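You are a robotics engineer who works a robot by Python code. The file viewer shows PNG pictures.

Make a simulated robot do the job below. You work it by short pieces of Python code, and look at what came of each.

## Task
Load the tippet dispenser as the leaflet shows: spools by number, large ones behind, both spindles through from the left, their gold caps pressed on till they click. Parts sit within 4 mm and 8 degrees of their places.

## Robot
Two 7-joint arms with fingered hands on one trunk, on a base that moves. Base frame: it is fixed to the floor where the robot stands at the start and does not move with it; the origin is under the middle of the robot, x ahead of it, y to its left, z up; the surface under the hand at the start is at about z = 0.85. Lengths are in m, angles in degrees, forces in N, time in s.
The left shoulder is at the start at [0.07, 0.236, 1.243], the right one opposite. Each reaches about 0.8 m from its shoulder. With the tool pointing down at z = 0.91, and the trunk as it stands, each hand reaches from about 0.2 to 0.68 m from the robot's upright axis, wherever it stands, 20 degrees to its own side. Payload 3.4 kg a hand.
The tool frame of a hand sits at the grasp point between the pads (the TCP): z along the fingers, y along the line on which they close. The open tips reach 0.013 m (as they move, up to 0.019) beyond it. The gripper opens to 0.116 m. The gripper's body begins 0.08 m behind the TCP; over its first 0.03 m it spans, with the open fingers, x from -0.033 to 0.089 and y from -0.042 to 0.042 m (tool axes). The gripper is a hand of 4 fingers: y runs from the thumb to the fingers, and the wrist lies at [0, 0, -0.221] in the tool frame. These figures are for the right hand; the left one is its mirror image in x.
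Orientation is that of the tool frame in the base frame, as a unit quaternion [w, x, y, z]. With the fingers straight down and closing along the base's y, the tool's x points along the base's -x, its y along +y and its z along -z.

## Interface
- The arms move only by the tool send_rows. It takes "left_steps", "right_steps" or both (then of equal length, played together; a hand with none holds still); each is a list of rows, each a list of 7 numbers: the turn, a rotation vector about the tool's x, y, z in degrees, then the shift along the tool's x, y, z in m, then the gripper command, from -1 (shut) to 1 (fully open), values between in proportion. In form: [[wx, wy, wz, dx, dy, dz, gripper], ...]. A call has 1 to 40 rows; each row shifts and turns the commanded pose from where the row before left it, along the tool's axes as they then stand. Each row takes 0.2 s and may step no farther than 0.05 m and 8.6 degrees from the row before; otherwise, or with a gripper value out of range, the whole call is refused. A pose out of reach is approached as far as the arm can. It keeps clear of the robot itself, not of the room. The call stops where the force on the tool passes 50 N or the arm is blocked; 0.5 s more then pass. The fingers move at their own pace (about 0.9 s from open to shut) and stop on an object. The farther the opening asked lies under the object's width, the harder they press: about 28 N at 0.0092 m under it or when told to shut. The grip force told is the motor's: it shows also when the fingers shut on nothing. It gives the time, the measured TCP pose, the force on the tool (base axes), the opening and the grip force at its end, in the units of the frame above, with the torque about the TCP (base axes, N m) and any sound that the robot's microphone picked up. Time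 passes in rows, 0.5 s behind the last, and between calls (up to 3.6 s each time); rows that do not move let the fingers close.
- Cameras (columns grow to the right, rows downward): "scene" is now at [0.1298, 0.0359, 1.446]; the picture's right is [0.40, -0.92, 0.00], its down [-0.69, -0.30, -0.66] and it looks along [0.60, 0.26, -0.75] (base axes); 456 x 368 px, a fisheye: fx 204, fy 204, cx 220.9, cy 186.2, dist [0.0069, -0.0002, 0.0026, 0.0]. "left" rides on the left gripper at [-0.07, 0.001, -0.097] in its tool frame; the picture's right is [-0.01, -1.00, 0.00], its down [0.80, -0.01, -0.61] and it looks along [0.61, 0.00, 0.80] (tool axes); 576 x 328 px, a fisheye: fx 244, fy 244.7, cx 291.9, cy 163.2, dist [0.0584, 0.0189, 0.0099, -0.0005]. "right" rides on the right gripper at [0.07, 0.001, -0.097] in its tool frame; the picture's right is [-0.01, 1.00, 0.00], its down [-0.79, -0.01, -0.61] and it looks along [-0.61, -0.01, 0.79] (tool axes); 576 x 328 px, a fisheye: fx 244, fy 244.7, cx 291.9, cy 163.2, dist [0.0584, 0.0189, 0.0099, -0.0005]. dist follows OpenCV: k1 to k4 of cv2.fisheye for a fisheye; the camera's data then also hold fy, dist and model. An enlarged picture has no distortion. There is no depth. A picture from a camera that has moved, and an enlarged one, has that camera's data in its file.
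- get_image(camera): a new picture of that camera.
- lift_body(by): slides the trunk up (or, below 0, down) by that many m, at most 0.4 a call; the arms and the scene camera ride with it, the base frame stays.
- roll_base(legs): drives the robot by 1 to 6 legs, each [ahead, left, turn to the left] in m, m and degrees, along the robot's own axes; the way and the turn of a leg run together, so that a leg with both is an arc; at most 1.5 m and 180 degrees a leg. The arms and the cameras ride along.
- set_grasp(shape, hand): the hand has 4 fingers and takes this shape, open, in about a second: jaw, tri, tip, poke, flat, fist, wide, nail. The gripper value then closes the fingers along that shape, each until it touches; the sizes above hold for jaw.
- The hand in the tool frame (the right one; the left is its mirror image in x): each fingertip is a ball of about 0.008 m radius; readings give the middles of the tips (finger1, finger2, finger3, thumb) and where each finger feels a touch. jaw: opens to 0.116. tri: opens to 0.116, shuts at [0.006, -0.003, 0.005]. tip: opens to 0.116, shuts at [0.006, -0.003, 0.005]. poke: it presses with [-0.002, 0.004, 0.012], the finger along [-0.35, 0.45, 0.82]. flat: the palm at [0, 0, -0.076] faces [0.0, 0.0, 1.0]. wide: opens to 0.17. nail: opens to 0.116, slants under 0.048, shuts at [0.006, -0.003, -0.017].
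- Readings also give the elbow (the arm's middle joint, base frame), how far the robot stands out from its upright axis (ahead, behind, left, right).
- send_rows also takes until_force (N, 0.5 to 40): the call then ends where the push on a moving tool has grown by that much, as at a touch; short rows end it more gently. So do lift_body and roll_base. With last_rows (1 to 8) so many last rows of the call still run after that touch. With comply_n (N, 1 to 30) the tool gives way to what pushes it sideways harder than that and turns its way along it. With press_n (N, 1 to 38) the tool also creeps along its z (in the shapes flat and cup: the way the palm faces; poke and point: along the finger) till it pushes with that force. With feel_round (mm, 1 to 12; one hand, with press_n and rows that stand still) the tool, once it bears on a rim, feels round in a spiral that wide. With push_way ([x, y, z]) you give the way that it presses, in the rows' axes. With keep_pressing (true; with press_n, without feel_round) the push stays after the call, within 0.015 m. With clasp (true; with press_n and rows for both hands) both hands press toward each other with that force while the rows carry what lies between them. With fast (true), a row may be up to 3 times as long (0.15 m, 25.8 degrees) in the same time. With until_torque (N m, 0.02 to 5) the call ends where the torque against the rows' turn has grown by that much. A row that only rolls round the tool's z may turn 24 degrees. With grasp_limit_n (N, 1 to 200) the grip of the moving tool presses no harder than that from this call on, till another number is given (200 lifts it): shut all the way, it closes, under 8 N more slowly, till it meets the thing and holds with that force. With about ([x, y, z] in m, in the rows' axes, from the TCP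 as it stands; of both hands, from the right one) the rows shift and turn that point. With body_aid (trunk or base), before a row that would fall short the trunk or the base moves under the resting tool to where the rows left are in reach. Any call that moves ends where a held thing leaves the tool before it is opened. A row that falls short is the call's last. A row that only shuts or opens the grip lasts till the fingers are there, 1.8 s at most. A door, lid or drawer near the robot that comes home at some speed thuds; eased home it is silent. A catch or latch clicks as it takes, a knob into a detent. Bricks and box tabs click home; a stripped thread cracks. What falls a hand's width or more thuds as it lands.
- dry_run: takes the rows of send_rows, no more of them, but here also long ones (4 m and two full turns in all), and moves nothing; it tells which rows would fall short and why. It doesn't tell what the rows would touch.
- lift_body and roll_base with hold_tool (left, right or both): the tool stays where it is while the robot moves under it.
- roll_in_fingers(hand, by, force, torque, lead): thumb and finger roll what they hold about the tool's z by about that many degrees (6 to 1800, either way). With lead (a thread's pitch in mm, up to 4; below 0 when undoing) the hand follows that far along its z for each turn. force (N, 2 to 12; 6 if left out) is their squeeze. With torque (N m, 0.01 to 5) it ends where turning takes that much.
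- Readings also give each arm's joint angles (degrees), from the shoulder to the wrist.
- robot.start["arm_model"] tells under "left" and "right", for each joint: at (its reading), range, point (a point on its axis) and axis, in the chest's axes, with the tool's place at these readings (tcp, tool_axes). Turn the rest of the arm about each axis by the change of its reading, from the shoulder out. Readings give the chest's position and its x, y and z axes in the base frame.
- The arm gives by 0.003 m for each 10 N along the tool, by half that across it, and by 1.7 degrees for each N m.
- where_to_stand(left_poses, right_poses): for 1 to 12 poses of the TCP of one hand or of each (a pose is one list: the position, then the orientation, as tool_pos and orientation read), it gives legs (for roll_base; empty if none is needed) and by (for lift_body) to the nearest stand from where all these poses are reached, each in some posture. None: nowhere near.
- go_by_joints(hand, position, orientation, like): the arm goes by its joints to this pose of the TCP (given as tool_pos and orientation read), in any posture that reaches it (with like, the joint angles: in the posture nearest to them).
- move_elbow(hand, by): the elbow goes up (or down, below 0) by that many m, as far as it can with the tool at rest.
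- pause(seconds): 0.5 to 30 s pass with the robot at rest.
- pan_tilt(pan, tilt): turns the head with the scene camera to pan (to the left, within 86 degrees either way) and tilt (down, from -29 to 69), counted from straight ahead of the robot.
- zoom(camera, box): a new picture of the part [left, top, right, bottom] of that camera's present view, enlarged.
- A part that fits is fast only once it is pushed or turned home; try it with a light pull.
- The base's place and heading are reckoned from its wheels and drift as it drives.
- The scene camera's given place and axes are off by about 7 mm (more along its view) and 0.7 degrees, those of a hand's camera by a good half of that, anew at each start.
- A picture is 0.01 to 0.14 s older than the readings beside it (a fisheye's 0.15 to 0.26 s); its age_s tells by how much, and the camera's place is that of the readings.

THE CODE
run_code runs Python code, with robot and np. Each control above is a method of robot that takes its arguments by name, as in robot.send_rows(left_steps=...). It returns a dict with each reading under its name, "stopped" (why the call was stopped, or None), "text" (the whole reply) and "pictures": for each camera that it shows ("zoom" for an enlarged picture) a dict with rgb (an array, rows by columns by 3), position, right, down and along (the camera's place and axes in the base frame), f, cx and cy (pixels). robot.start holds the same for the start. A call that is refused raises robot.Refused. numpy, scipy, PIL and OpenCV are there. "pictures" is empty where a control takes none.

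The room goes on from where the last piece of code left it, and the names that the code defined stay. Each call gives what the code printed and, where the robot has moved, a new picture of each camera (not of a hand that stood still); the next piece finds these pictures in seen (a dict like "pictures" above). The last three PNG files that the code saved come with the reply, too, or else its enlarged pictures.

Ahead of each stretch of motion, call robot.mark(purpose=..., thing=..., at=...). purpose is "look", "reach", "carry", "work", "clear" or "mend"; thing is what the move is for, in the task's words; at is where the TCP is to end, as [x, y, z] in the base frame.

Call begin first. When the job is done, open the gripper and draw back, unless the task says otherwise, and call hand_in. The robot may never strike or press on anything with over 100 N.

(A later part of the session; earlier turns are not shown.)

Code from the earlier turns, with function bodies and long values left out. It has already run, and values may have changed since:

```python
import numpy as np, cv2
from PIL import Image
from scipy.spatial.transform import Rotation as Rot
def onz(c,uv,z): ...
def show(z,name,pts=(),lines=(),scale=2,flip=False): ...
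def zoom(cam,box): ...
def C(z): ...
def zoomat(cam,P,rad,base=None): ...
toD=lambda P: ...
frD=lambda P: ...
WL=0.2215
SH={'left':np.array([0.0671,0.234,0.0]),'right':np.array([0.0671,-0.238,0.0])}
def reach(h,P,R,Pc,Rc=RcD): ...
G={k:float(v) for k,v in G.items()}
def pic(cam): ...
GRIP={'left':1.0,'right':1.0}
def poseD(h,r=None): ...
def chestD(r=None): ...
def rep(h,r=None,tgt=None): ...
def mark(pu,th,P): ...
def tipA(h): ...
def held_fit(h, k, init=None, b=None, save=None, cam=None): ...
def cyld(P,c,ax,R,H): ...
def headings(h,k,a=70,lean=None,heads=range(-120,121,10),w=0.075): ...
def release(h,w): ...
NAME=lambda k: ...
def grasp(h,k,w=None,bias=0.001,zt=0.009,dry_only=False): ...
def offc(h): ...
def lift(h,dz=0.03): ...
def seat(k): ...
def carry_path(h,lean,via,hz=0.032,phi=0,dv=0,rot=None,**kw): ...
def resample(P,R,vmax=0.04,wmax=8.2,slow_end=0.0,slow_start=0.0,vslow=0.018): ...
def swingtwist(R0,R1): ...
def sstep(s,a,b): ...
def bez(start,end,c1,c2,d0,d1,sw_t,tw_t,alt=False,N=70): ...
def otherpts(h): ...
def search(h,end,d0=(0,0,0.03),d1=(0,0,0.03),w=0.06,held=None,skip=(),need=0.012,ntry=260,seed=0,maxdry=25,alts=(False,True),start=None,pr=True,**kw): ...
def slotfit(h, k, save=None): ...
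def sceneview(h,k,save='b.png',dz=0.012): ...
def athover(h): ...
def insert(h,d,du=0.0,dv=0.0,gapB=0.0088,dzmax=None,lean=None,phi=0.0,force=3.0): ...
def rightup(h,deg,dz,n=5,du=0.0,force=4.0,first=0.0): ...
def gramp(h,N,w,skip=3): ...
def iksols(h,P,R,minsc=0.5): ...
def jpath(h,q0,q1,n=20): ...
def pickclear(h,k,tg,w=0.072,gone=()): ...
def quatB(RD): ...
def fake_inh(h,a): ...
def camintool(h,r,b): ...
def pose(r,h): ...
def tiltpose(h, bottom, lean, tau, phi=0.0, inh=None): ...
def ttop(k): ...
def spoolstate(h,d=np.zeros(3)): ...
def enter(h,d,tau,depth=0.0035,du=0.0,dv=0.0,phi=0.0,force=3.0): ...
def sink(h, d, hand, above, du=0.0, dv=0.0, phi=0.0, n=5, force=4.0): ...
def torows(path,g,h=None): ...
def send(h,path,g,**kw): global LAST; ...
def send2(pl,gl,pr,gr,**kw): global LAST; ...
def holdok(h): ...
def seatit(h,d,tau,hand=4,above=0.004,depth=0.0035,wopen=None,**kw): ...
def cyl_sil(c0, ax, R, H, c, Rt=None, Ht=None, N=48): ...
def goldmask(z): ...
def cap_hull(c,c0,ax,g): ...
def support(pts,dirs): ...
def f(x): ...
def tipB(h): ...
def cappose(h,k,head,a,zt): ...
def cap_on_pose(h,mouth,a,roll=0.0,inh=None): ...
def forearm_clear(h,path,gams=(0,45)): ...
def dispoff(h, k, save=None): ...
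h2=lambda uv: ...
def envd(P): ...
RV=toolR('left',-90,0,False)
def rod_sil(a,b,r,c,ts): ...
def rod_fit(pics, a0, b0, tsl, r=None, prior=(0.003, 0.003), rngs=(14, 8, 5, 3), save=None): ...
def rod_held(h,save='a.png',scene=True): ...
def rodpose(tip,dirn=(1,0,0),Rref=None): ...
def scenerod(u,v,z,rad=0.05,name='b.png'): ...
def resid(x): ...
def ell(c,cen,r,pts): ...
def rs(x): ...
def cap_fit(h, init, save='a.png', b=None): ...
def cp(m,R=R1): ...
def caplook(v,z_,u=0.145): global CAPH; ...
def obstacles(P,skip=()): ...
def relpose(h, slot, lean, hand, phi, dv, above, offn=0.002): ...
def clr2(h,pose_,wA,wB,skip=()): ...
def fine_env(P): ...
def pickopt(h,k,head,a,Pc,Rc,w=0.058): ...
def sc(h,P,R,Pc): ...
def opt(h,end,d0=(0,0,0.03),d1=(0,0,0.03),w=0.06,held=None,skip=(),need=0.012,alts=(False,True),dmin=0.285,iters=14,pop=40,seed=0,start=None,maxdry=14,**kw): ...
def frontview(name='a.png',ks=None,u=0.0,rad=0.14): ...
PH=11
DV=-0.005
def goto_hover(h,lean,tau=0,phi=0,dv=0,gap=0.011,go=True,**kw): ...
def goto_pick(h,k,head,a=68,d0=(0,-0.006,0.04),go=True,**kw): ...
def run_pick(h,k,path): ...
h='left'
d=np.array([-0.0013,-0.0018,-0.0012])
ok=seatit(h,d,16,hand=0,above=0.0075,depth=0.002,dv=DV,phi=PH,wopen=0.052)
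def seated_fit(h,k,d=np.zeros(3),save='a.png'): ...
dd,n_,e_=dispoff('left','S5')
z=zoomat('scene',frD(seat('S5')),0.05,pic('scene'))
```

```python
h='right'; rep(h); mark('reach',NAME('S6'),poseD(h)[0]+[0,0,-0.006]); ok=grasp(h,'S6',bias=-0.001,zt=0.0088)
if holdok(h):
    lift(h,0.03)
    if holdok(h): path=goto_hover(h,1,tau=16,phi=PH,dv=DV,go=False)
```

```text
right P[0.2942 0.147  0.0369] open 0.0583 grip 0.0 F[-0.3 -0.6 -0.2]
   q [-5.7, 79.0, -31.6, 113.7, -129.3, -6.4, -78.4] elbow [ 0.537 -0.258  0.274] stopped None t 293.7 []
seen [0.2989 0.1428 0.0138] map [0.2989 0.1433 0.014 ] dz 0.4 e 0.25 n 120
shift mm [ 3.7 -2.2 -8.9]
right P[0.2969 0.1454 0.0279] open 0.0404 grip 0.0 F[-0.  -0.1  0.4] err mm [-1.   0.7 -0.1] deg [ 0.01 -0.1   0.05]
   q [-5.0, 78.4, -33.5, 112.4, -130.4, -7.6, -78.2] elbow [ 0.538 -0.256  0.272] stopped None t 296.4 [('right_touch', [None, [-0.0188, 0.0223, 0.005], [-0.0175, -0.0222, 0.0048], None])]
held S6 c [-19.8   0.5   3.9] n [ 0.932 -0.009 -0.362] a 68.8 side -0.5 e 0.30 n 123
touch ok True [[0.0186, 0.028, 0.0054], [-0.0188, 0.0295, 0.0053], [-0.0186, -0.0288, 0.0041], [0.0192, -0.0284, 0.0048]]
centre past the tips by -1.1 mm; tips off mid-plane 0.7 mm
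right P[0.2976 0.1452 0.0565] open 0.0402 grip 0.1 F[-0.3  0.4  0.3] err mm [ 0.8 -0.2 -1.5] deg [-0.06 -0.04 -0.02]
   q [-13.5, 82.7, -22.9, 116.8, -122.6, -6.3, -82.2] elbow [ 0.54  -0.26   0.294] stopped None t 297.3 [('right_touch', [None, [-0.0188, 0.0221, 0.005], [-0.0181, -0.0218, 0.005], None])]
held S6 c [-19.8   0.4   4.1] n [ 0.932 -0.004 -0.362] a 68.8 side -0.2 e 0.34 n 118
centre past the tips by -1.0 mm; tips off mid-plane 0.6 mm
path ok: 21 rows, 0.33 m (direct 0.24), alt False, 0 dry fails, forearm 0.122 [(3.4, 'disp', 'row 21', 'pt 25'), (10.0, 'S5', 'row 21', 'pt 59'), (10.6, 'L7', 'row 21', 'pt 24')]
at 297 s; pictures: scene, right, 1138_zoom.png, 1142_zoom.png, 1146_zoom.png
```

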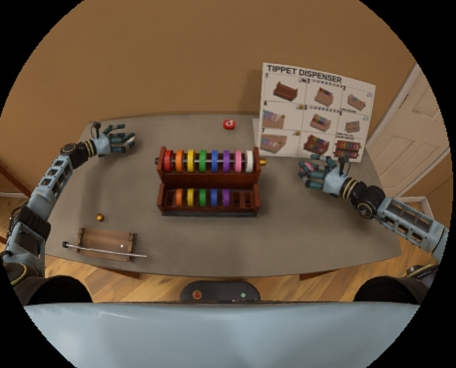

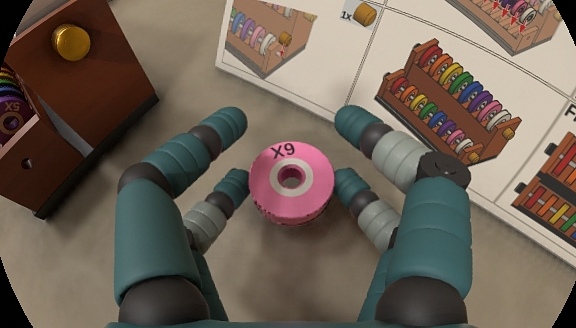

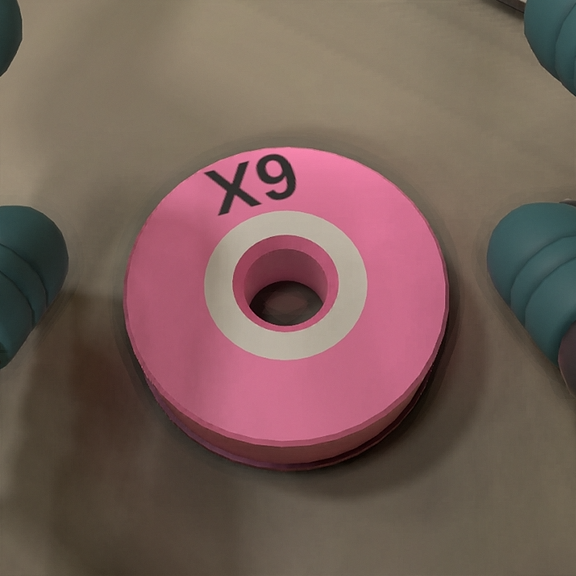

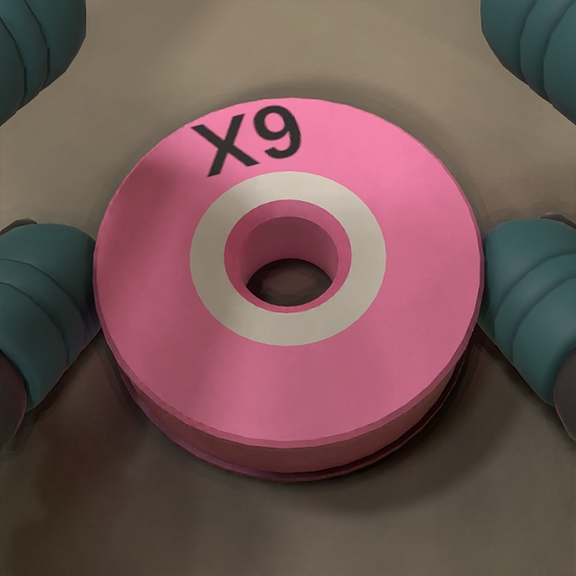

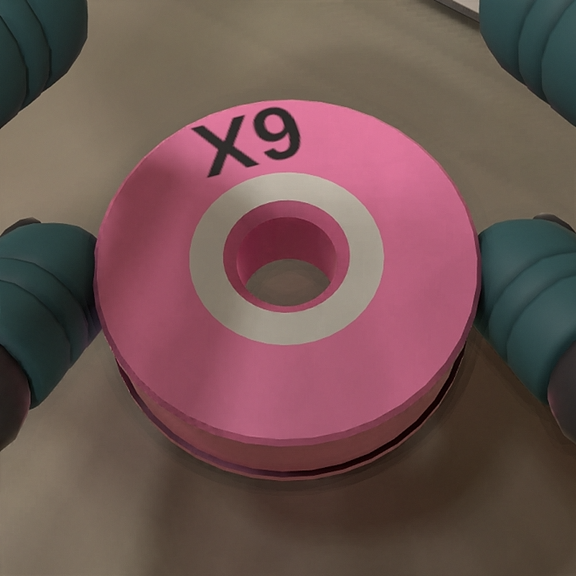

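```python
d=goto_hover(h,1,tau=16,phi=PH,dv=DV,gap=0.019,d1=(0,-0.002,0.012),alts=(False,))
```

```text
path ok: 20 rows, 0.33 m (direct 0.24), alt False, 0 dry fails, forearm 0.126 [(4.5, 'disp', 'row 20', 'pt 30'), (12.2, 'S5', 'row 20', 'pt 74'), (12.5, 'L7', 'row 20', 'pt 23')]
right P[0.0891 0.0295 0.0839] open 0.0401 grip 0.0 F[-0.1 -0.6 -0.3] err mm [ 0.5 -1.6  0.4] deg [ 0.23  0.25 -0.17]
   q [61.8, 35.0, -72.5, 127.4, -118.5, 97.3, 81.9] elbow [ 0.405 -0.056  0.237] stopped None t 302.6 [('right_touch', [None, [-0.0186, 0.0219, 0.0036], [-0.0183, -0.0223, 0.0043], None])]
held S6 c [-19.9   0.7   3.6] n [ 0.934 -0.011 -0.358] a 69.0 side -0.6 e 0.26 n 125
centre past the tips by -1.9 mm; tips off mid-plane 0.2 mm
spool-seat mm [-5.7 -6.9 32.2] n [0.963 0.003 0.269]
slot offset by hand cam mm [1.7 0.2 1.9] rot deg [0.34 0.42 0.12] e 0.17 n 43
offset mm [1.7 0.2 1.9] e 0.23 n 61
(array([0.0017, 0.0002, 0.0019]), 61, np.float64(0.2257716327158205))
bottom: du 0.3 dv -6.8 above trough 19.9 | centre over seat 32.2 du -5.7 | tilt 15.6 yaw 0.2 | hand tilt 5.7
at 303 s; pictures: scene, right, a.png, b.png
```

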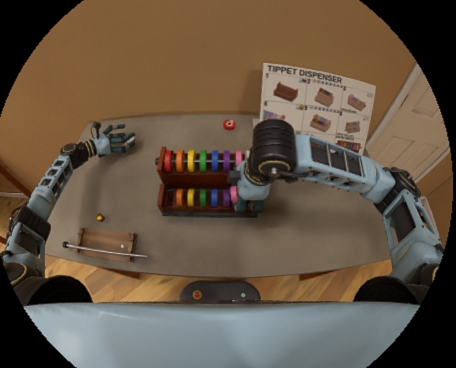

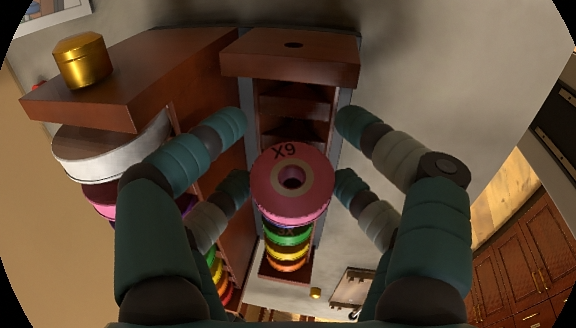

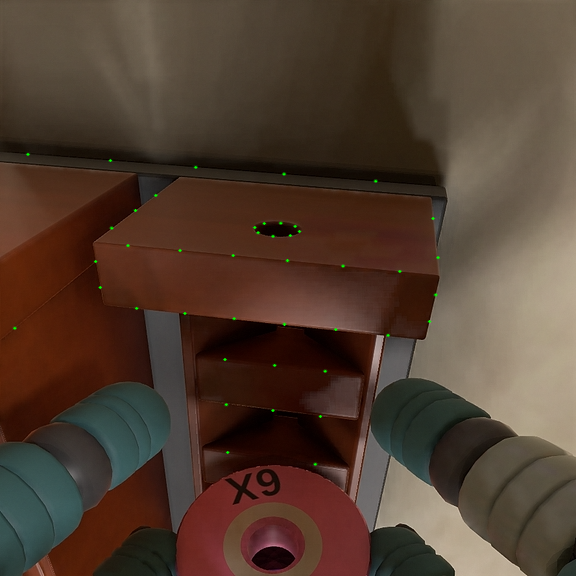

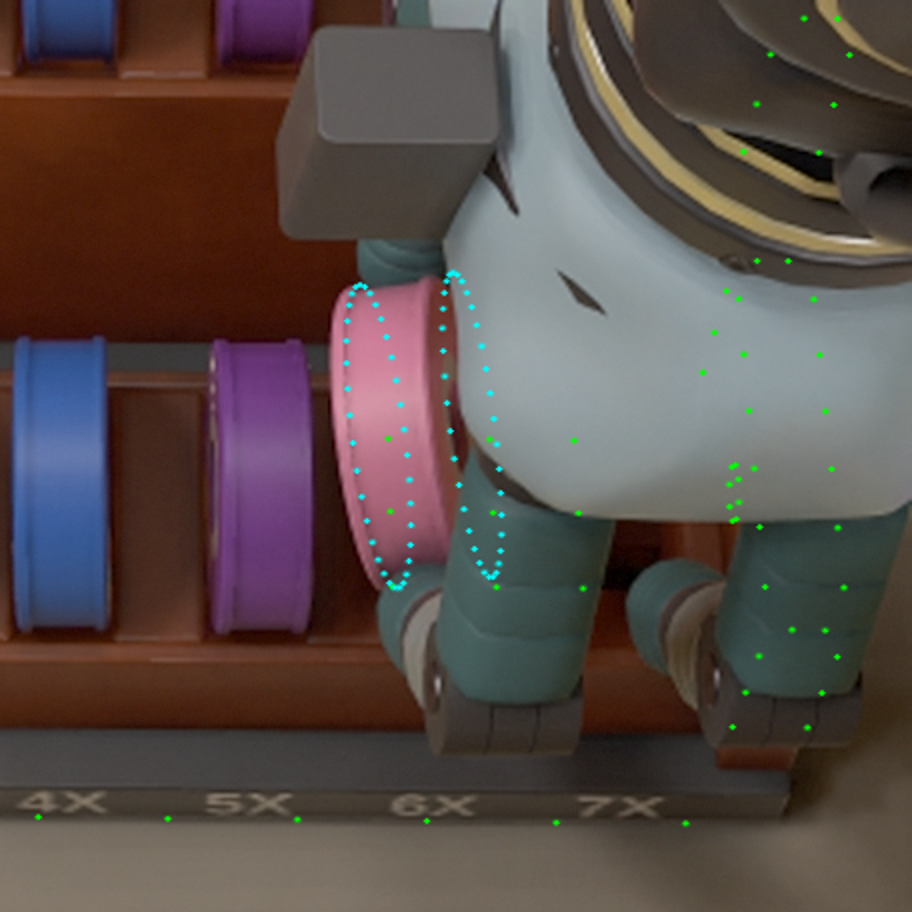

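```python
d=np.array([0.0019,0.0003,0.0013])
b,c_=enter(h,d,15.5,0.003,dv=DV,phi=PH); Image.open('b.png').save('a.png')
if abs(b[0])<0.003 and b[2]<-0.002:
    b,c_=sink(h,d,-3,0.0065,du=-0.002,dv=DV,phi=PH,n=4)
    if c_[2]<0.0095 and abs(c_[0])<0.004: release(h,0.052); dd,n_,e_=dispoff(h,'S6'); seated_fit(h,'S6',dd,'c.png')
```

```text
bottom: du -1.6 dv -7.1 above trough 18.6 | centre over seat 30.9 du -7.6 | tilt 15.6 yaw 0.2 | hand tilt 5.7
clear [(-1.2, 'disp', 'row 1', 'pt 26'), (7.3, 'L7', 'row 1', 'pt 26')]
right P[0.0904 0.0328 0.0598] open 0.0399 grip 0.1 F[-0.5 -0.7 -0.5] err mm [-1.1  1.2 -0.7] deg [ 0.28 -0.05  0.22]
   q [59.6, 36.1, -74.7, 126.1, -121.9, 94.2, 80.5] elbow [ 0.407 -0.065  0.23 ] stopped None t 304.4 [('right_touch', [None, [-0.0189, 0.0217, 0.004], [-0.018, -0.0223, 0.0047], None])]
held S6 c [-20.6   0.5   4.5] n [ 0.945 -0.011 -0.327] a 70.9 side -0.6 e 0.29 n 109
centre past the tips by -1.3 mm; tips off mid-plane 1.2 mm
bottom: du -1.8 dv -3.5 above trough -6.5 | centre over seat 6.1 du -7.1 | tilt 13.7 yaw 0.5 | hand tilt 5.7
clear [(-3.0, 'disp', 'row 4', 'pt 30'), (7.4, 'L7', 'row 1', 'pt 26')]
right P[0.0955 0.0293 0.0629] open 0.0394 grip 0.1 F[-4.3  1.5 -0.9] err mm [ 0.9 -0.9  0.2] deg [-0.01  0.09 -0.1 ]
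   q [64.2, 30.4, -79.1, 123.5, -121.4, 102.3, 85.2] elbow [ 0.383 -0.047  0.24 ] stopped None t 305.9 [('right_touch', [[0.0248, 0.027, 0.0054], [-0.0181, 0.0221, 0.0054], [-0.0188, -0.023, 0.0049], None])]
held S6 c [-20.8   0.2   3.3] n [ 1.    -0.004 -0.024] a 88.6 side -0.3 e 0.28 n 111
bottom: du 0.1 dv -6.3 above trough -5.8 | centre over seat 7.3 du -1.8 | tilt 4.7 yaw 1.8 | hand tilt -2.9
right P[0.0963 0.0285 0.0621] open 0.0518 grip 0.0 F[-1.3 -0.2 -0.1] err mm [ 0.8 -0.7 -0.8] deg [-0.   -0.06  0.16]
   q [64.2, 30.4, -79.1, 123.5, -121.3, 102.4, 85.1] elbow [ 0.383 -0.047  0.24 ] stopped None t 306.9 []
offset mm [ 0.5 -0.6  0.3] e 0.24 n 61
held S6 c [-20.6  -1.7   7.5] n [0.994 0.008 0.107] a 96.1 side 0.5 e 0.30 n 108
rest - seat mm [ 0.7 -3.6  3.8] tilt -2.7 yaw 2.6
at 307 s; pictures: scene, right, a.png, b.png, c.png
```

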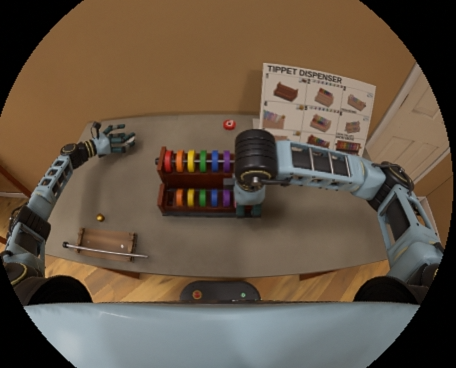

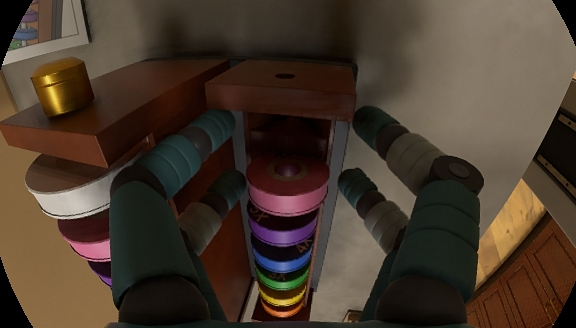

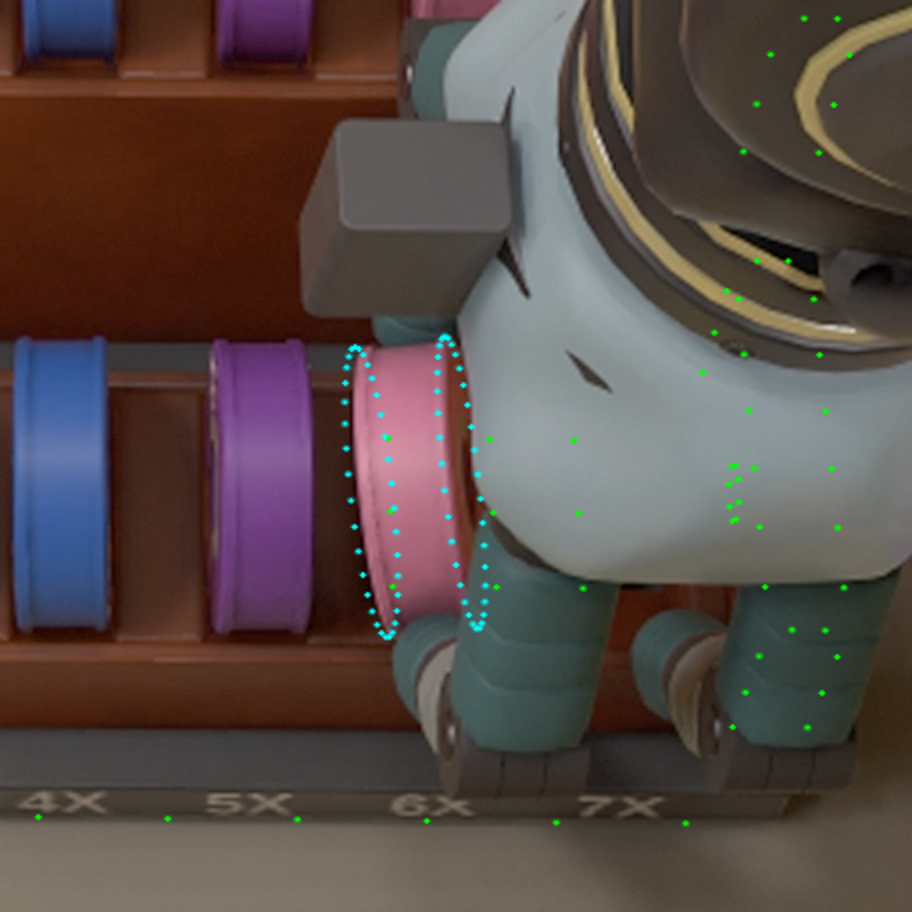

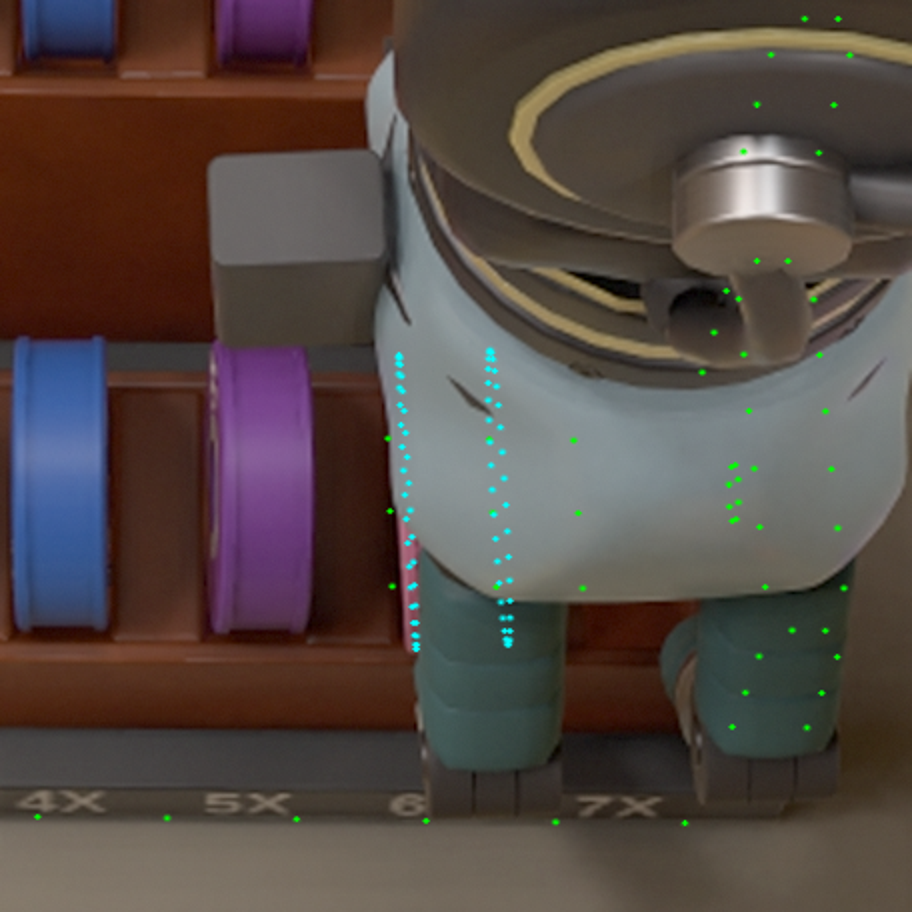

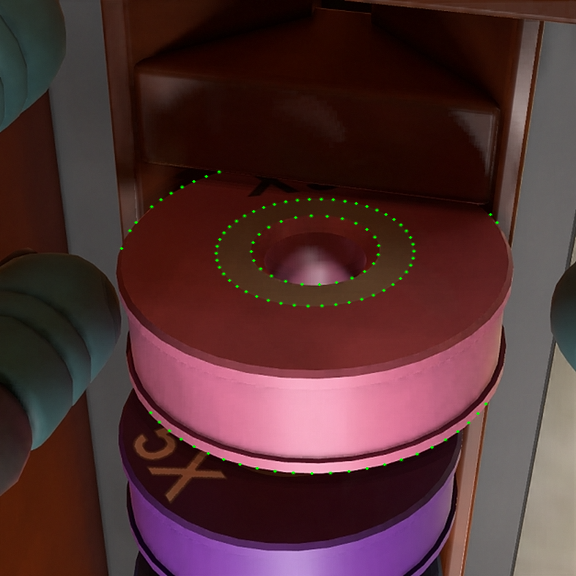

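```python
Pc0,Rc0=chestD()
def stand(du,dv,th,dz=0):
    Rz=Rot.from_rotvec([0,0,np.radians(th)]).as_matrix(); return Pc0+[du,dv,dz],Rz@Rc0
def scv(h,P,R,Pc,Rc):
    b=reach(h,P,R,Pc,Rc); d=np.linalg.norm(P-R[:,2]*WL-Pc-Rc@SH[h])
    return -1 if b is None else min(b[0],(d-0.26)/0.03,(0.578-d)/0.025)
tasksL=[relpose('left',0,-1,hd_,PH,DV,ab) for hd_,ab in ((0,0.007),(15,0.04))]+[(np.array(x),RV) for x in ((-0.36,-0.1214,0.022),(-0.36,-0.1214,0.06),(-0.36,0.035,0.054),(-0.26,0.035,0.054),(-0.165,0.035,0.054))]
tasksR=[cap_on_pose('right',[u,G['vf'],G['zf']],25) for u in (0.133,0.17)]
out=[]
for th in (0,10,20):
  for du in (-0.05,-0.1,-0.15,-0.2):
    for dv in (-0.04,-0.08,-0.12,-0.16):
        Pc,Rc=stand(du,dv,th)
        l=[scv('left',*t,Pc,Rc) for t in tasksL]; r=[scv('right',*t,Pc,Rc) for t in tasksR]
        cp_=max((scv('right',*cappose('right','capL',hd_,25,0.0105),Pc,Rc),hd_) for hd_ in (30,50,70,90))
        out.append((round(min(l+r+[cp_[0]]),2),th,du,dv,np.round(l,1).tolist(),np.round(r,1).tolist(),round(cp_[0],1),cp_[1]))
for o in sorted(out,reverse=True)[:14]: print(o)
print('B')
for du in (0,-0.04):
 for dv,th in ((0.05,0),(0.07,0),(0.09,0)):
  Pc,Rc=stand(du,dv,th)
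  for a in (64,68):
    for head in (-70,-60,-55):
        o=pickopt('left','S0',head,a,Pc,Rc)
        if o: print(du,dv,th,a,head,round(o[0],3),o[1:])
```

```text
(np.float64(0.64), 20, -0.05, -0.04, [1.0, 1.0, 0.9, 0.8, 1.0, 1.0, 0.6], [1.0, 1.0], np.float64(0.9), 90)
(np.float64(0.64), 20, -0.05, -0.08, [1.0, 1.0, 1.0, 1.0, 1.0, 1.0, 0.6], [1.0, 1.0], np.float64(0.9), 90)
(np.float64(0.64), 20, -0.05, -0.12, [1.0, 1.0, 1.0, 1.0, 1.0, 1.0, 0.6], [1.0, 1.0], np.float64(0.8), 70)
(np.float64(0.64), 20, -0.1, -0.08, [1.0, 1.0, 1.0, 1.0, 1.0, 1.0, 0.6], [1.0, 1.0], np.float64(1.0), 90)
(np.float64(0.64), 20, -0.1, -0.12, [0.9, 1.0, 1.0, 1.0, 1.0, 1.0, 0.6], [1.0, 1.0], np.float64(1.0), 90)
(np.float64(0.64), 20, -0.15, -0.08, [0.7, 1.0, 1.0, 1.0, 1.0, 1.0, 0.6], [1.0, 1.0], np.float64(1.0), 90)
(np.float64(0.64), 10, -0.15, -0.12, [1.0, 1.0, 1.0, 1.0, 1.0, 1.0, 0.6], [1.0, 1.0], np.float64(1.0), 90)
(np.float64(0.64), 10, -0.15, -0.16, [1.0, 1.0, 1.0, 1.0, 1.0, 1.0, 0.6], [1.0, 0.7], np.float64(1.0), 90)
(np.float64(0.64), 10, -0.2, -0.12, [0.7, 1.0, 1.0, 1.0, 1.0, 1.0, 0.6], [1.0, 0.8], np.float64(1.0), 90)
(np.float64(0.62), 20, -0.1, -0.04, [1.0, 1.0, 0.7, 0.6, 1.0, 1.0, 0.6], [1.0, 1.0], np.float64(1.0), 90)
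(np.float64(0.62), 10, -0.1, -0.12, [1.0, 1.0, 1.0, 1.0, 1.0, 1.0, 0.6], [1.0, 1.0], np.float64(0.6), 70)
(np.float64(0.59), 10, -0.1, -0.08, [1.0, 1.0, 0.7, 0.6, 1.0, 1.0, 0.6], [1.0, 1.0], np.float64(0.7), 90)
(np.float64(0.58), 10, -0.2, -0.08, [1.0, 1.0, 0.7, 0.6, 1.0, 1.0, 0.6], [1.0, 1.0], np.float64(1.0), 90)
(np.float64(0.56), 20, -0.15, -0.04, [1.0, 1.0, 0.7, 0.6, 1.0, 1.0, 0.6], [1.0, 1.0], np.float64(1.0), 90)
B
0 0.05 0 64 -70 0.572 ((39, 'wall'), 30, 30, 30)
0 0.05 0 64 -60 0.546 ((39, 'wall'), 21, 24, 26)
0 0.07 0 64 -70 0.554 ((39, 'wall'), 29, 43, 46)
0 0.07 0 64 -60 0.528 ((39, 'wall'), 23, 30, 33)
0 0.07 0 68 -70 0.556 ((40, 'wall'), 30, 36, 38)
0 0.07 0 68 -60 0.53 ((41, 'wall'), 22, 23, 23)
0 0.09 0 64 -70 0.535 ((39, 'wall'), 27, 50, 54)
0 0.09 0 64 -60 0.51 ((39, 'wall'), 21, 34, 40)
0 0.09 0 64 -55 0.5 ((40, 'wall'), 29, 30, 31)
0 0.09 0 68 -70 0.538 ((40, 'wall'), 27, 43, 47)
0 0.09 0 68 -60 0.512 ((41, 'wall'), 21, 26, 30)
-0.04 0.05 0 64 -60 0.554 ((39, 'wall'), 21, 23, 24)
-0.04 0.07 0 64 -70 0.561 ((39, 'wall'), 28, 43, 45)
-0.04 0.07 0 64 -60 0.537 ((39, 'wall'), 25, 30, 33)
-0.04 0.07 0 68 -70 0.562 ((40, 'wall'), 29, 35, 37)
-0.04 0.07 0 68 -60 0.538 ((41, 'wall'), 22, 22, 23)
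-0.04 0.09 0 64 -70 0.543 ((39, 'wall'), 28, 50, 54)
-0.04 0.09 0 64 -60 0.519 ((39, 'wall'), 20, 34, 40)
-0.04 0.09 0 64 -55 0.509 ((40, 'wall'), 28, 30, 31)
-0.04 0.09 0 68 -70 0.545 ((40, 'wall'), 26, 44, 47)
-0.04 0.09 0 68 -60 0.52 ((41, 'wall'), 21, 27, 30)
at 307 s; pictures: none, as the robot has not moved
```

```python
h='right'; p,R=poseD(h); end=(np.array([0.31,0.055,0.10]),relpose('right',6,1,10,6,0,0)[1])
path=opt(h,end,d0=(-0.002,-0.003,0.04),d1=(-0.003,0,0.001),w=0.052,vmax=0.045,wmax=8.3,slow_start=0.02,alts=(False,))
if path:
    mark('clear',NAME('S6'),end[0]); send(h,path,GRIP[h])
frontview('a.png',ks=['S4','S5','S6'],u=0.06,rad=0.07)
z=zoom('scene',[60,230,400,330]); z['cam']='scene'; c=C(z); Image.fromarray(z['rgb']).resize((z['rgb'].shape[1]*2,z['rgb'].shape[0]*2)).save('b.png')
cs=C(pic('scene'))
for uv in ((160.4,271.4),(280,272.2),(220,269.6),(190,282),(250,282)): print(uv,[toD(onz(cs,np.array(uv,float),zz)).round(3) for zz in (0,0.25)])
```

```text
path ok: 9 rows, 0.29 m (direct 0.22), alt False, 0 dry fails, forearm 0.113 [(-1.6, 'disp', 'row 1', 'pt 20'), (1.0, 'S6', 'row 1', 'pt 0'), (11.0, 'L7', 'row 1', 'pt 25')]
right P[0.3103 0.0525 0.1021] open 0.0522 grip 0.1 F[-0.3  0.2  0.1] err mm [ 0.3 -2.5  2.1] deg [-0.09  0.02 -0.42]
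   q [67.3, 82.0, -70.9, 126.6, -91.5, 77.9, 44.0] elbow [ 0.54 -0.21  0.33] stopped None t 309.8 []
(160.4, 271.4) [array([-0.368, -0.064, -0.85 ]), array([-0.296, -0.09 , -0.6  ])]
(280, 272.2) [array([ 0.438, -0.062, -0.85 ]), array([ 0.364, -0.089, -0.6  ])]
(220, 269.6) [array([ 0.033, -0.032, -0.85 ]), array([ 0.032, -0.064, -0.6  ])]
(190, 282) [array([-0.162, -0.122, -0.85 ]), array([-0.127, -0.138, -0.6  ])]
(250, 282) [array([ 0.23 , -0.118, -0.85 ]), array([ 0.194, -0.135, -0.6  ])]
at 310 s; pictures: scene, right, a.png, b.png
```

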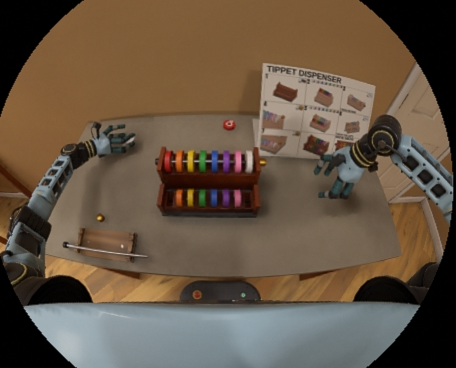

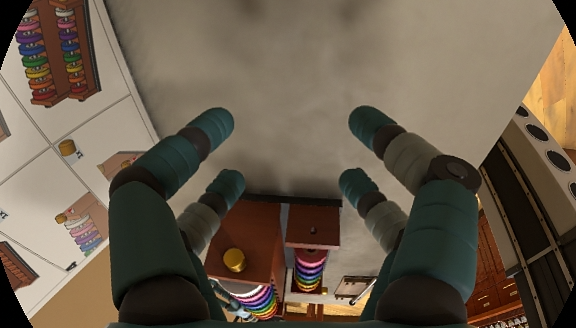

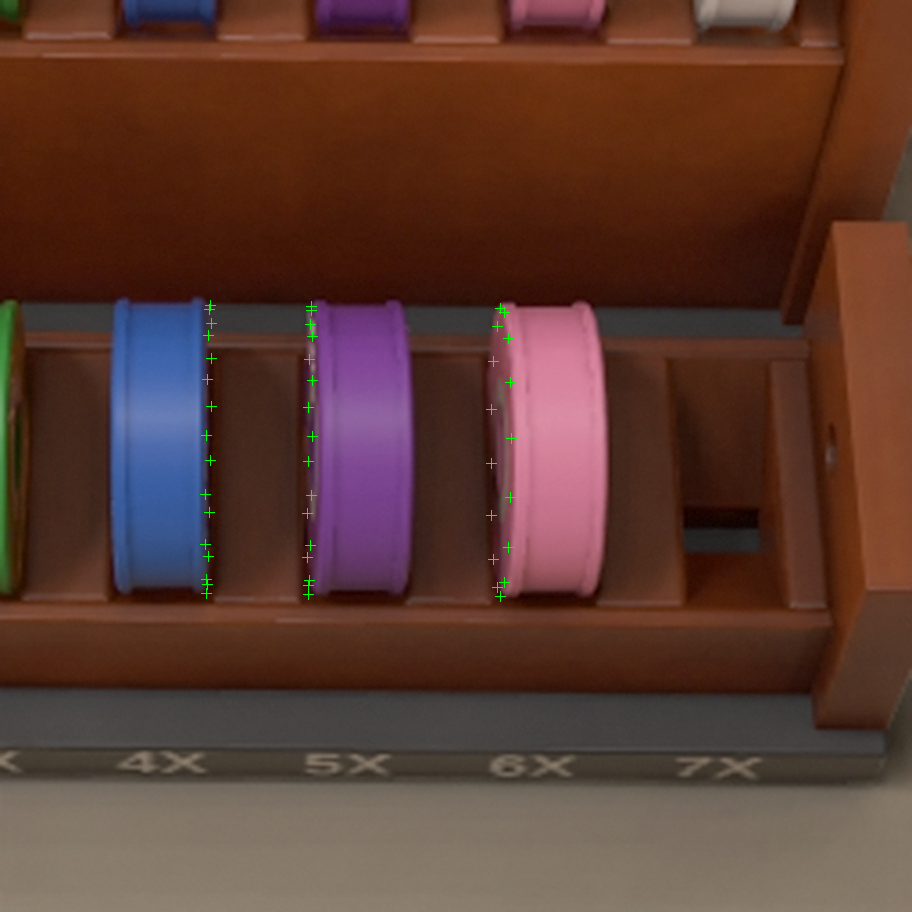

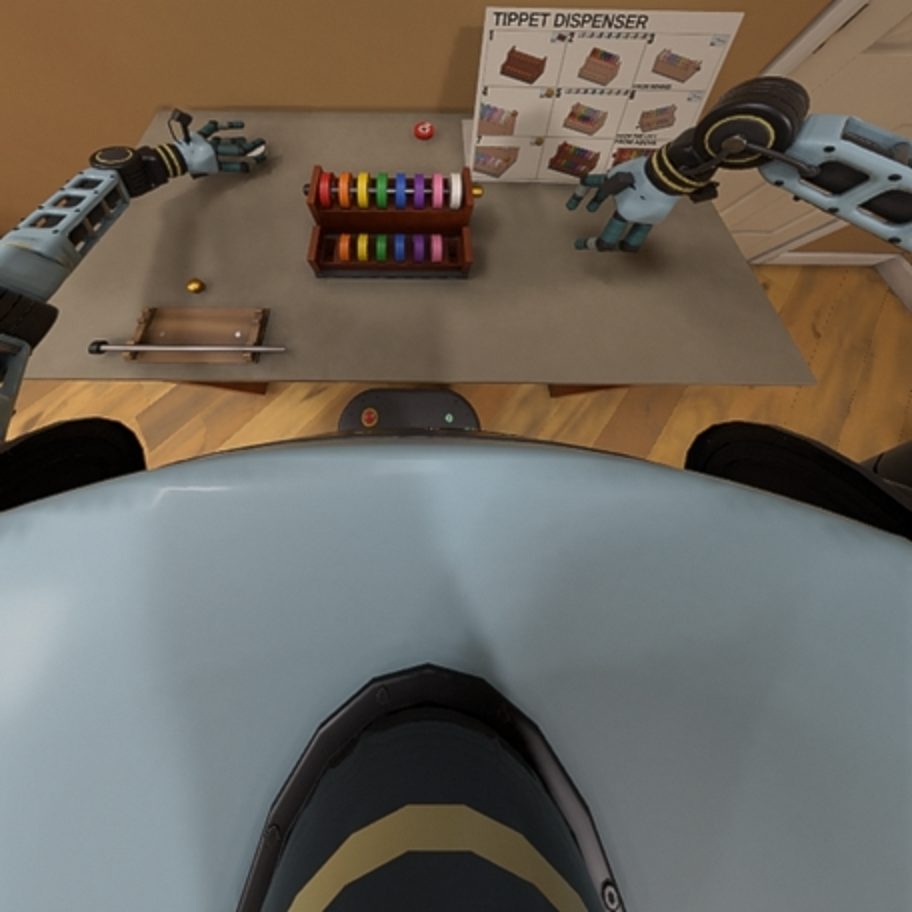

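```python
for hand,offn in ((20,0.001),(14,-0.001),(10,-0.002),(6,-0.001),(4,0.001)):
    print('7',hand,offn,clr2('left',relpose('left',7,1,hand,PH,DV,0.007,offn),0.045,0.041,skip=('S7',))[:2],clr2('left',relpose('left',7,1,hand,PH,DV,0.007,offn),0.052,0.052,skip=('S7',))[:1])
h='left'; mark('reach',NAME('S7'),poseD(h)[0]+[0,0,-0.005]); ok=grasp(h,'S7',bias=-0.0003,zt=0.009)
if holdok(h):
    lift(h,0.03)
    if holdok(h): path=goto_hover(h,1,tau=5,phi=PH,dv=DV,gap=0.02,d1=(0,-0.002,0.015),go=False,alts=(False,))
```

```text
7 20 0.001 [(-1.4, 'disp', 36), (11.8, 'L7', 35)] [(-2.4, 'disp', 36)]
7 14 -0.001 [(-0.3, 'disp', 36), (10.6, 'L7', 35)] [(-1.3, 'disp', 36)]
7 10 -0.002 [(0.9, 'disp', 0), (10.6, 'L7', 36)] [(0.9, 'disp', 10)]
7 6 -0.001 [(2.2, 'disp', 10), (10.8, 'L7', 35)] [(2.2, 'disp', 10)]
7 4 0.001 [(3.7, 'disp', 36), (10.9, 'L7', 35)] [(3.0, 'disp', 36)]
seen [-0.3122  0.299   0.0138] map [-0.3127  0.2973  0.014 ] dz -0.1 e 0.30 n 113
shift mm [ 2.8  1.4 -6.9]
left P[-0.3102  0.2999  0.0292] open 0.0403 grip 0.0 F[ 0.5 -1.1  0.6] err mm [ 0.5 -0.7  0.9] deg [ 0.05 -0.15 -0.05]
   q [37.2, 48.5, -41.9, 52.2, 139.8, -46.2, -4.0] elbow [-0.394 -0.141  0.203] stopped None t 311.7 [('left_touch', [None, [0.0179, 0.0224, 0.0067], [0.0198, -0.0241, 0.0053], None])]
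held S7 c [20.5 -0.4  4.9] n [-0.944 -0.002 -0.33 ] a 70.7 side -0.1 e 0.33 n 116
touch ok True [[-0.0184, 0.0275, 0.0056], [0.0191, 0.0292, 0.0047], [0.0186, -0.0306, 0.005], [-0.0189, -0.0283, 0.0055]]
centre past the tips by -0.5 mm; tips off mid-plane 1.5 mm
left P[-0.3109  0.3001  0.0582] open 0.0399 grip 0.0 F[-0.7  0.6 -0.6] err mm [-0.7  0.2 -1. ] deg [-0.12  0.28  0.04]
   q [37.6, 52.5, -42.1, 58.7, 138.4, -44.4, 1.6] elbow [-0.406 -0.148  0.214] stopped None t 312.7 [('left_touch', [None, [0.0175, 0.0225, 0.0064], [0.0196, -0.0223, 0.0045], None])]
held S7 c [20.3 -0.4  5. ] n [-0.948  0.003 -0.319] a 71.4 side 0.2 e 0.34 n 129
centre past the tips by -0.2 mm; tips off mid-plane 1.4 mm
path ok: 18 rows, 0.61 m (direct 0.51), alt False, 0 dry fails, forearm 0.075 [(2.4, 'disp', 'row 18', 'pt 0'), (15.0, 'S6', 'row 18', 'pt 73'), (16.4, 'L7', 'row 18', 'pt 33')]
at 313 s; pictures: scene, left, 1193_zoom.png, 1197_zoom.png, 1201_zoom.png
```

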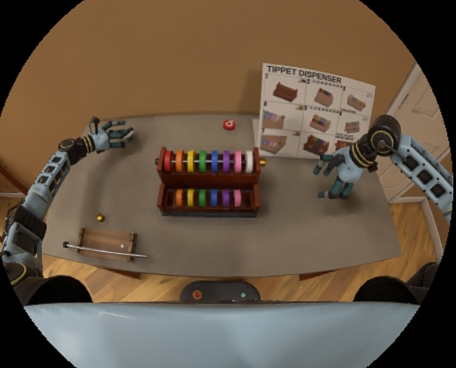

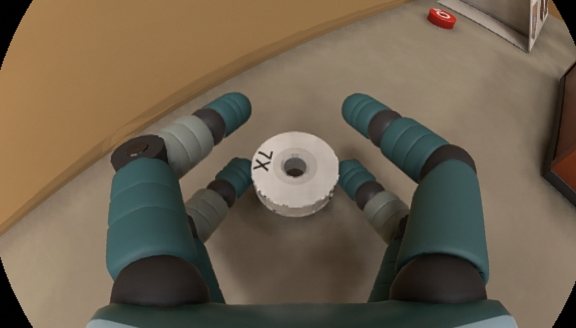

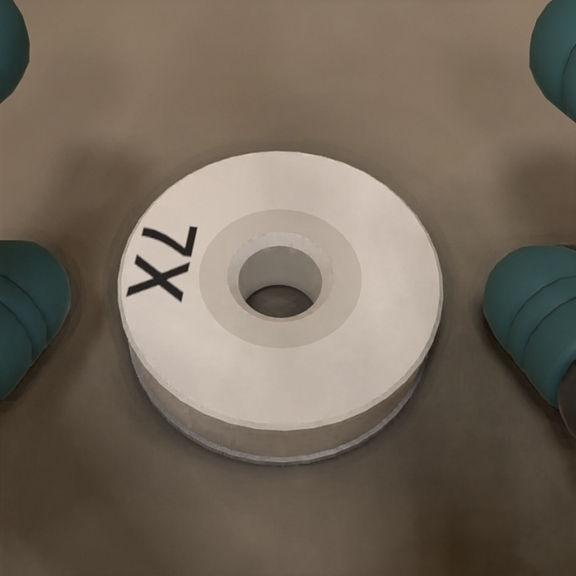

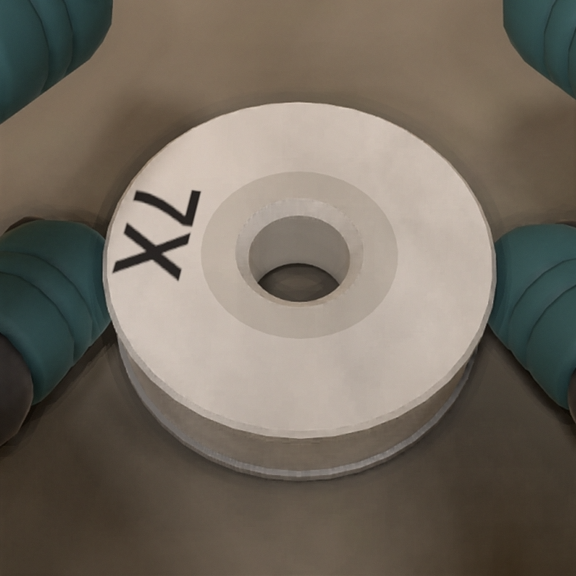

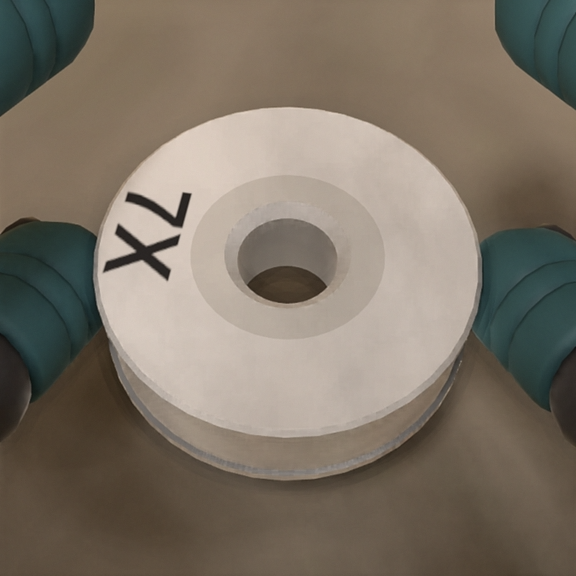

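```python
for hand,offn in ((16,0.0005),(12,0.001),(6,0.0015)):
    print('7',hand,offn,clr2('left',relpose('left',7,1,hand,16,DV,0.007,offn),0.045,0.041,skip=('S7',))[:2],clr2('left',relpose('left',7,1,hand,16,DV,0.007,offn),0.052,0.052,skip=('S7',))[:1])
d=goto_hover(h,1,tau=3,phi=16,dv=DV,gap=0.033,d1=(0,-0.001,0.008),alts=(False,))
```

```text
7 16 0.0005 [(2.5, 'disp', 0), (15.6, 'L7', 35)] [(2.5, 'disp', 10)]
7 12 0.001 [(3.6, 'disp', 0), (15.5, 'L7', 35)] [(3.6, 'disp', 36)]
7 6 0.0015 [(4.1, 'disp', 20), (15.7, 'L7', 35)] [(4.7, 'disp', 10)]
path ok: 18 rows, 0.62 m (direct 0.51), alt False, 0 dry fails, forearm 0.085 [(7.5, 'disp', 'row 18', 'pt 0'), (16.9, 'S6', 'row 18', 'pt 71'), (21.3, 'L7', 'row 18', 'pt 30')]
left P[0.1263 0.0323 0.0942] open 0.0393 grip 0.1 F[ 0.7 -0.5 -0.9] err mm [ 1.8  1.4 -1.2] deg [ 0.1  -0.21  0.05]
   q [91.8, -11.6, -98.2, 86.9, 79.1, -99.4, 100.9] elbow [-0.12  -0.012  0.348] stopped None t 317.7 [('left_touch', [None, [0.018, 0.0218, 0.0059], [0.0196, -0.0226, 0.004], None])]
held S7 c [20.1 -0.6  5.6] n [-0.949  0.001 -0.316] a 71.6 side 0.0 e 0.30 n 119
centre past the tips by 0.2 mm; tips off mid-plane 0.8 mm
spool-seat mm [ 0.7 -3.6 44.2] n [ 0.999 -0.001  0.052]
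slot offset by hand cam mm [-0.2 -2.3 -1.4] rot deg [ 0.08  1.26 -0.06] e 0.14 n 36
offset mm [-1.2 -2.1 -3.5] e 0.27 n 62
(array([-0.0012, -0.0021, -0.0035]), 62, np.float64(0.27064216978023675))
bottom: du 1.8 dv -3.6 above trough 31.0 | centre over seat 44.2 du 0.7 | tilt 3.0 yaw -0.1 | hand tilt 15.5
at 318 s; pictures: scene, left, a.png, b.png
```

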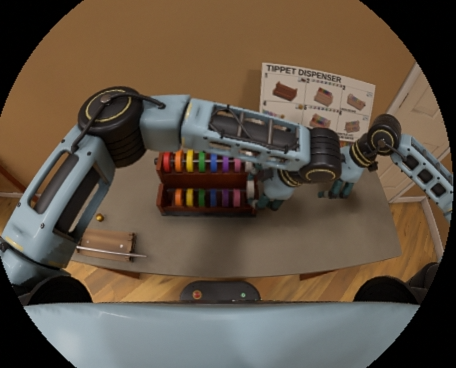

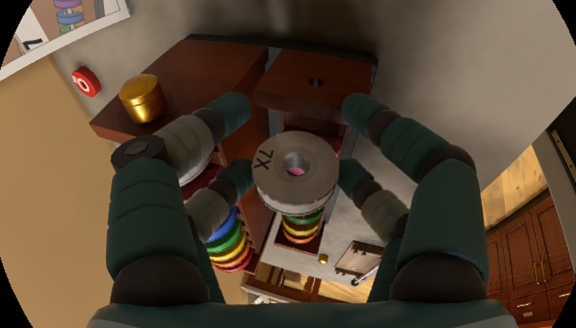

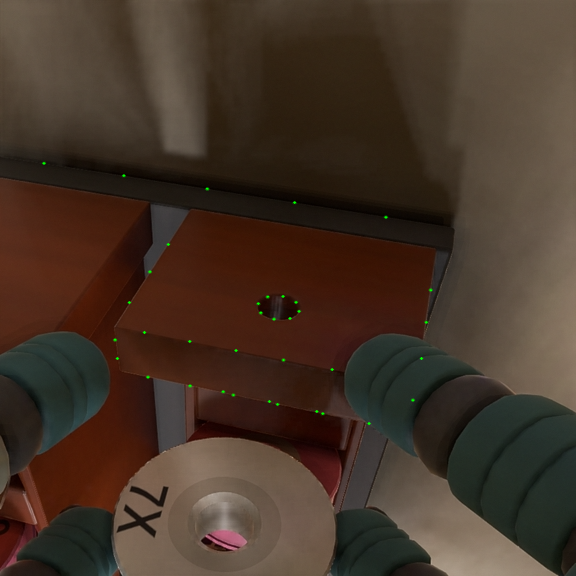

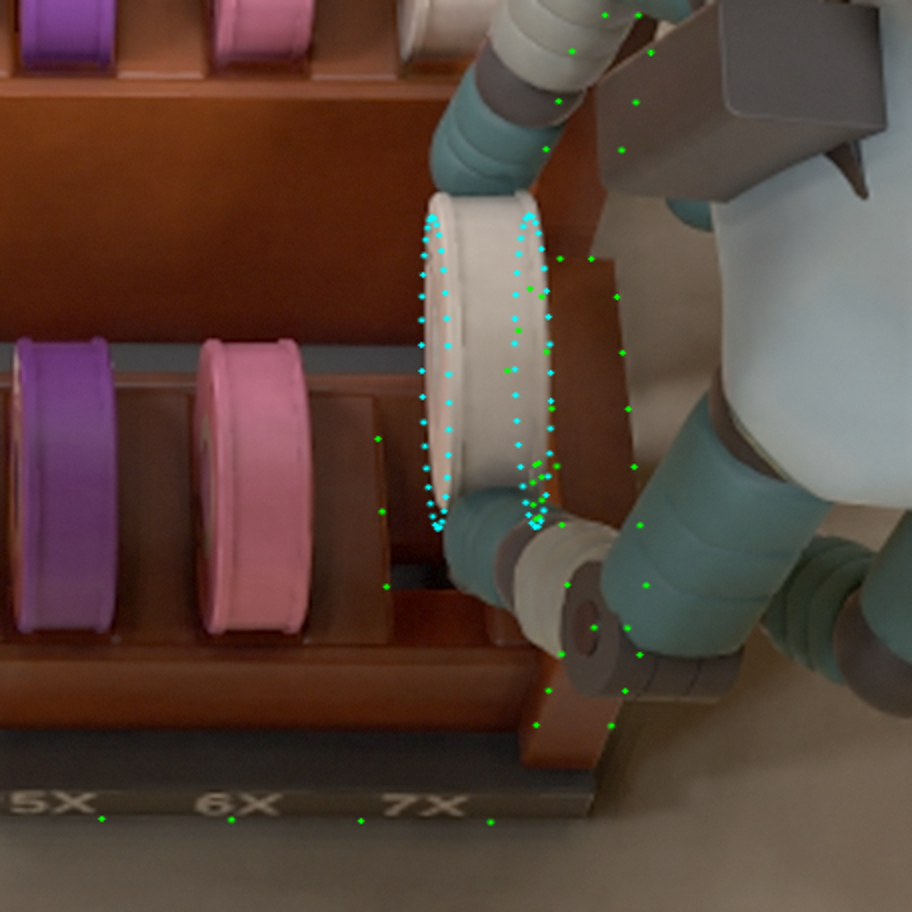

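```python
d=np.array([-0.0007,-0.0022,-0.0025]); k='S7'; s=seat(k)+d; p,R=poseD(h)
e=tiltpose(h,[s[0]+0.0002,s[1]+DV,ttop(k)+d[2]+0.003],1,3,16)
path=[(p,R)]+[(np.r_[e[0][:2],p[2]+(e[0][2]-p[2])*f],e[1]) for f in (0.12,0.3,0.48,0.66,0.84,1)]
send(h,path,GRIP[h],until_force=3); d1=athover(h); d2=dispoff(h,k); print(spoolstate(h,d2[0]))
```

```text
left P[0.1248 0.0281 0.0643] open 0.0398 grip 0.2 F[-0.   0.4  0.2] err mm [ 0.9 -0.7  0.6] deg [ 0.03  0.08 -0.12]
   q [88.9, -12.2, -102.1, 86.6, 76.9, -96.2, 102.4] elbow [-0.117 -0.015  0.337] stopped None t 319.7 [('left_touch', [None, [0.0179, 0.0225, 0.0051], [0.0191, -0.0239, 0.0038], None])]
held S7 c [20.4 -0.5  5. ] n [-0.949 -0.01  -0.314] a 71.7 side -0.6 e 0.35 n 79
centre past the tips by 0.6 mm; tips off mid-plane 1.8 mm
spool-seat mm [-0.8 -8.  15. ] n [ 0.999 -0.012  0.045]
slot offset by hand cam mm [-0.2 -2.  -2. ] rot deg [-0.82  1.57  0.25] e 0.23 n 39
offset mm [-0.2 -1.7 -2.8] e 0.26 n 75
bottom: du 0.4 dv -6.2 above trough 4.6 | centre over seat 17.8 du -0.6 | tilt 2.6 yaw -0.7 | hand tilt 15.6
(array([ 0.0004, -0.0062,  0.0046]), array([-0.0006, -0.0062,  0.0178]))
at 320 s; pictures: scene, left, a.png, b.png
```

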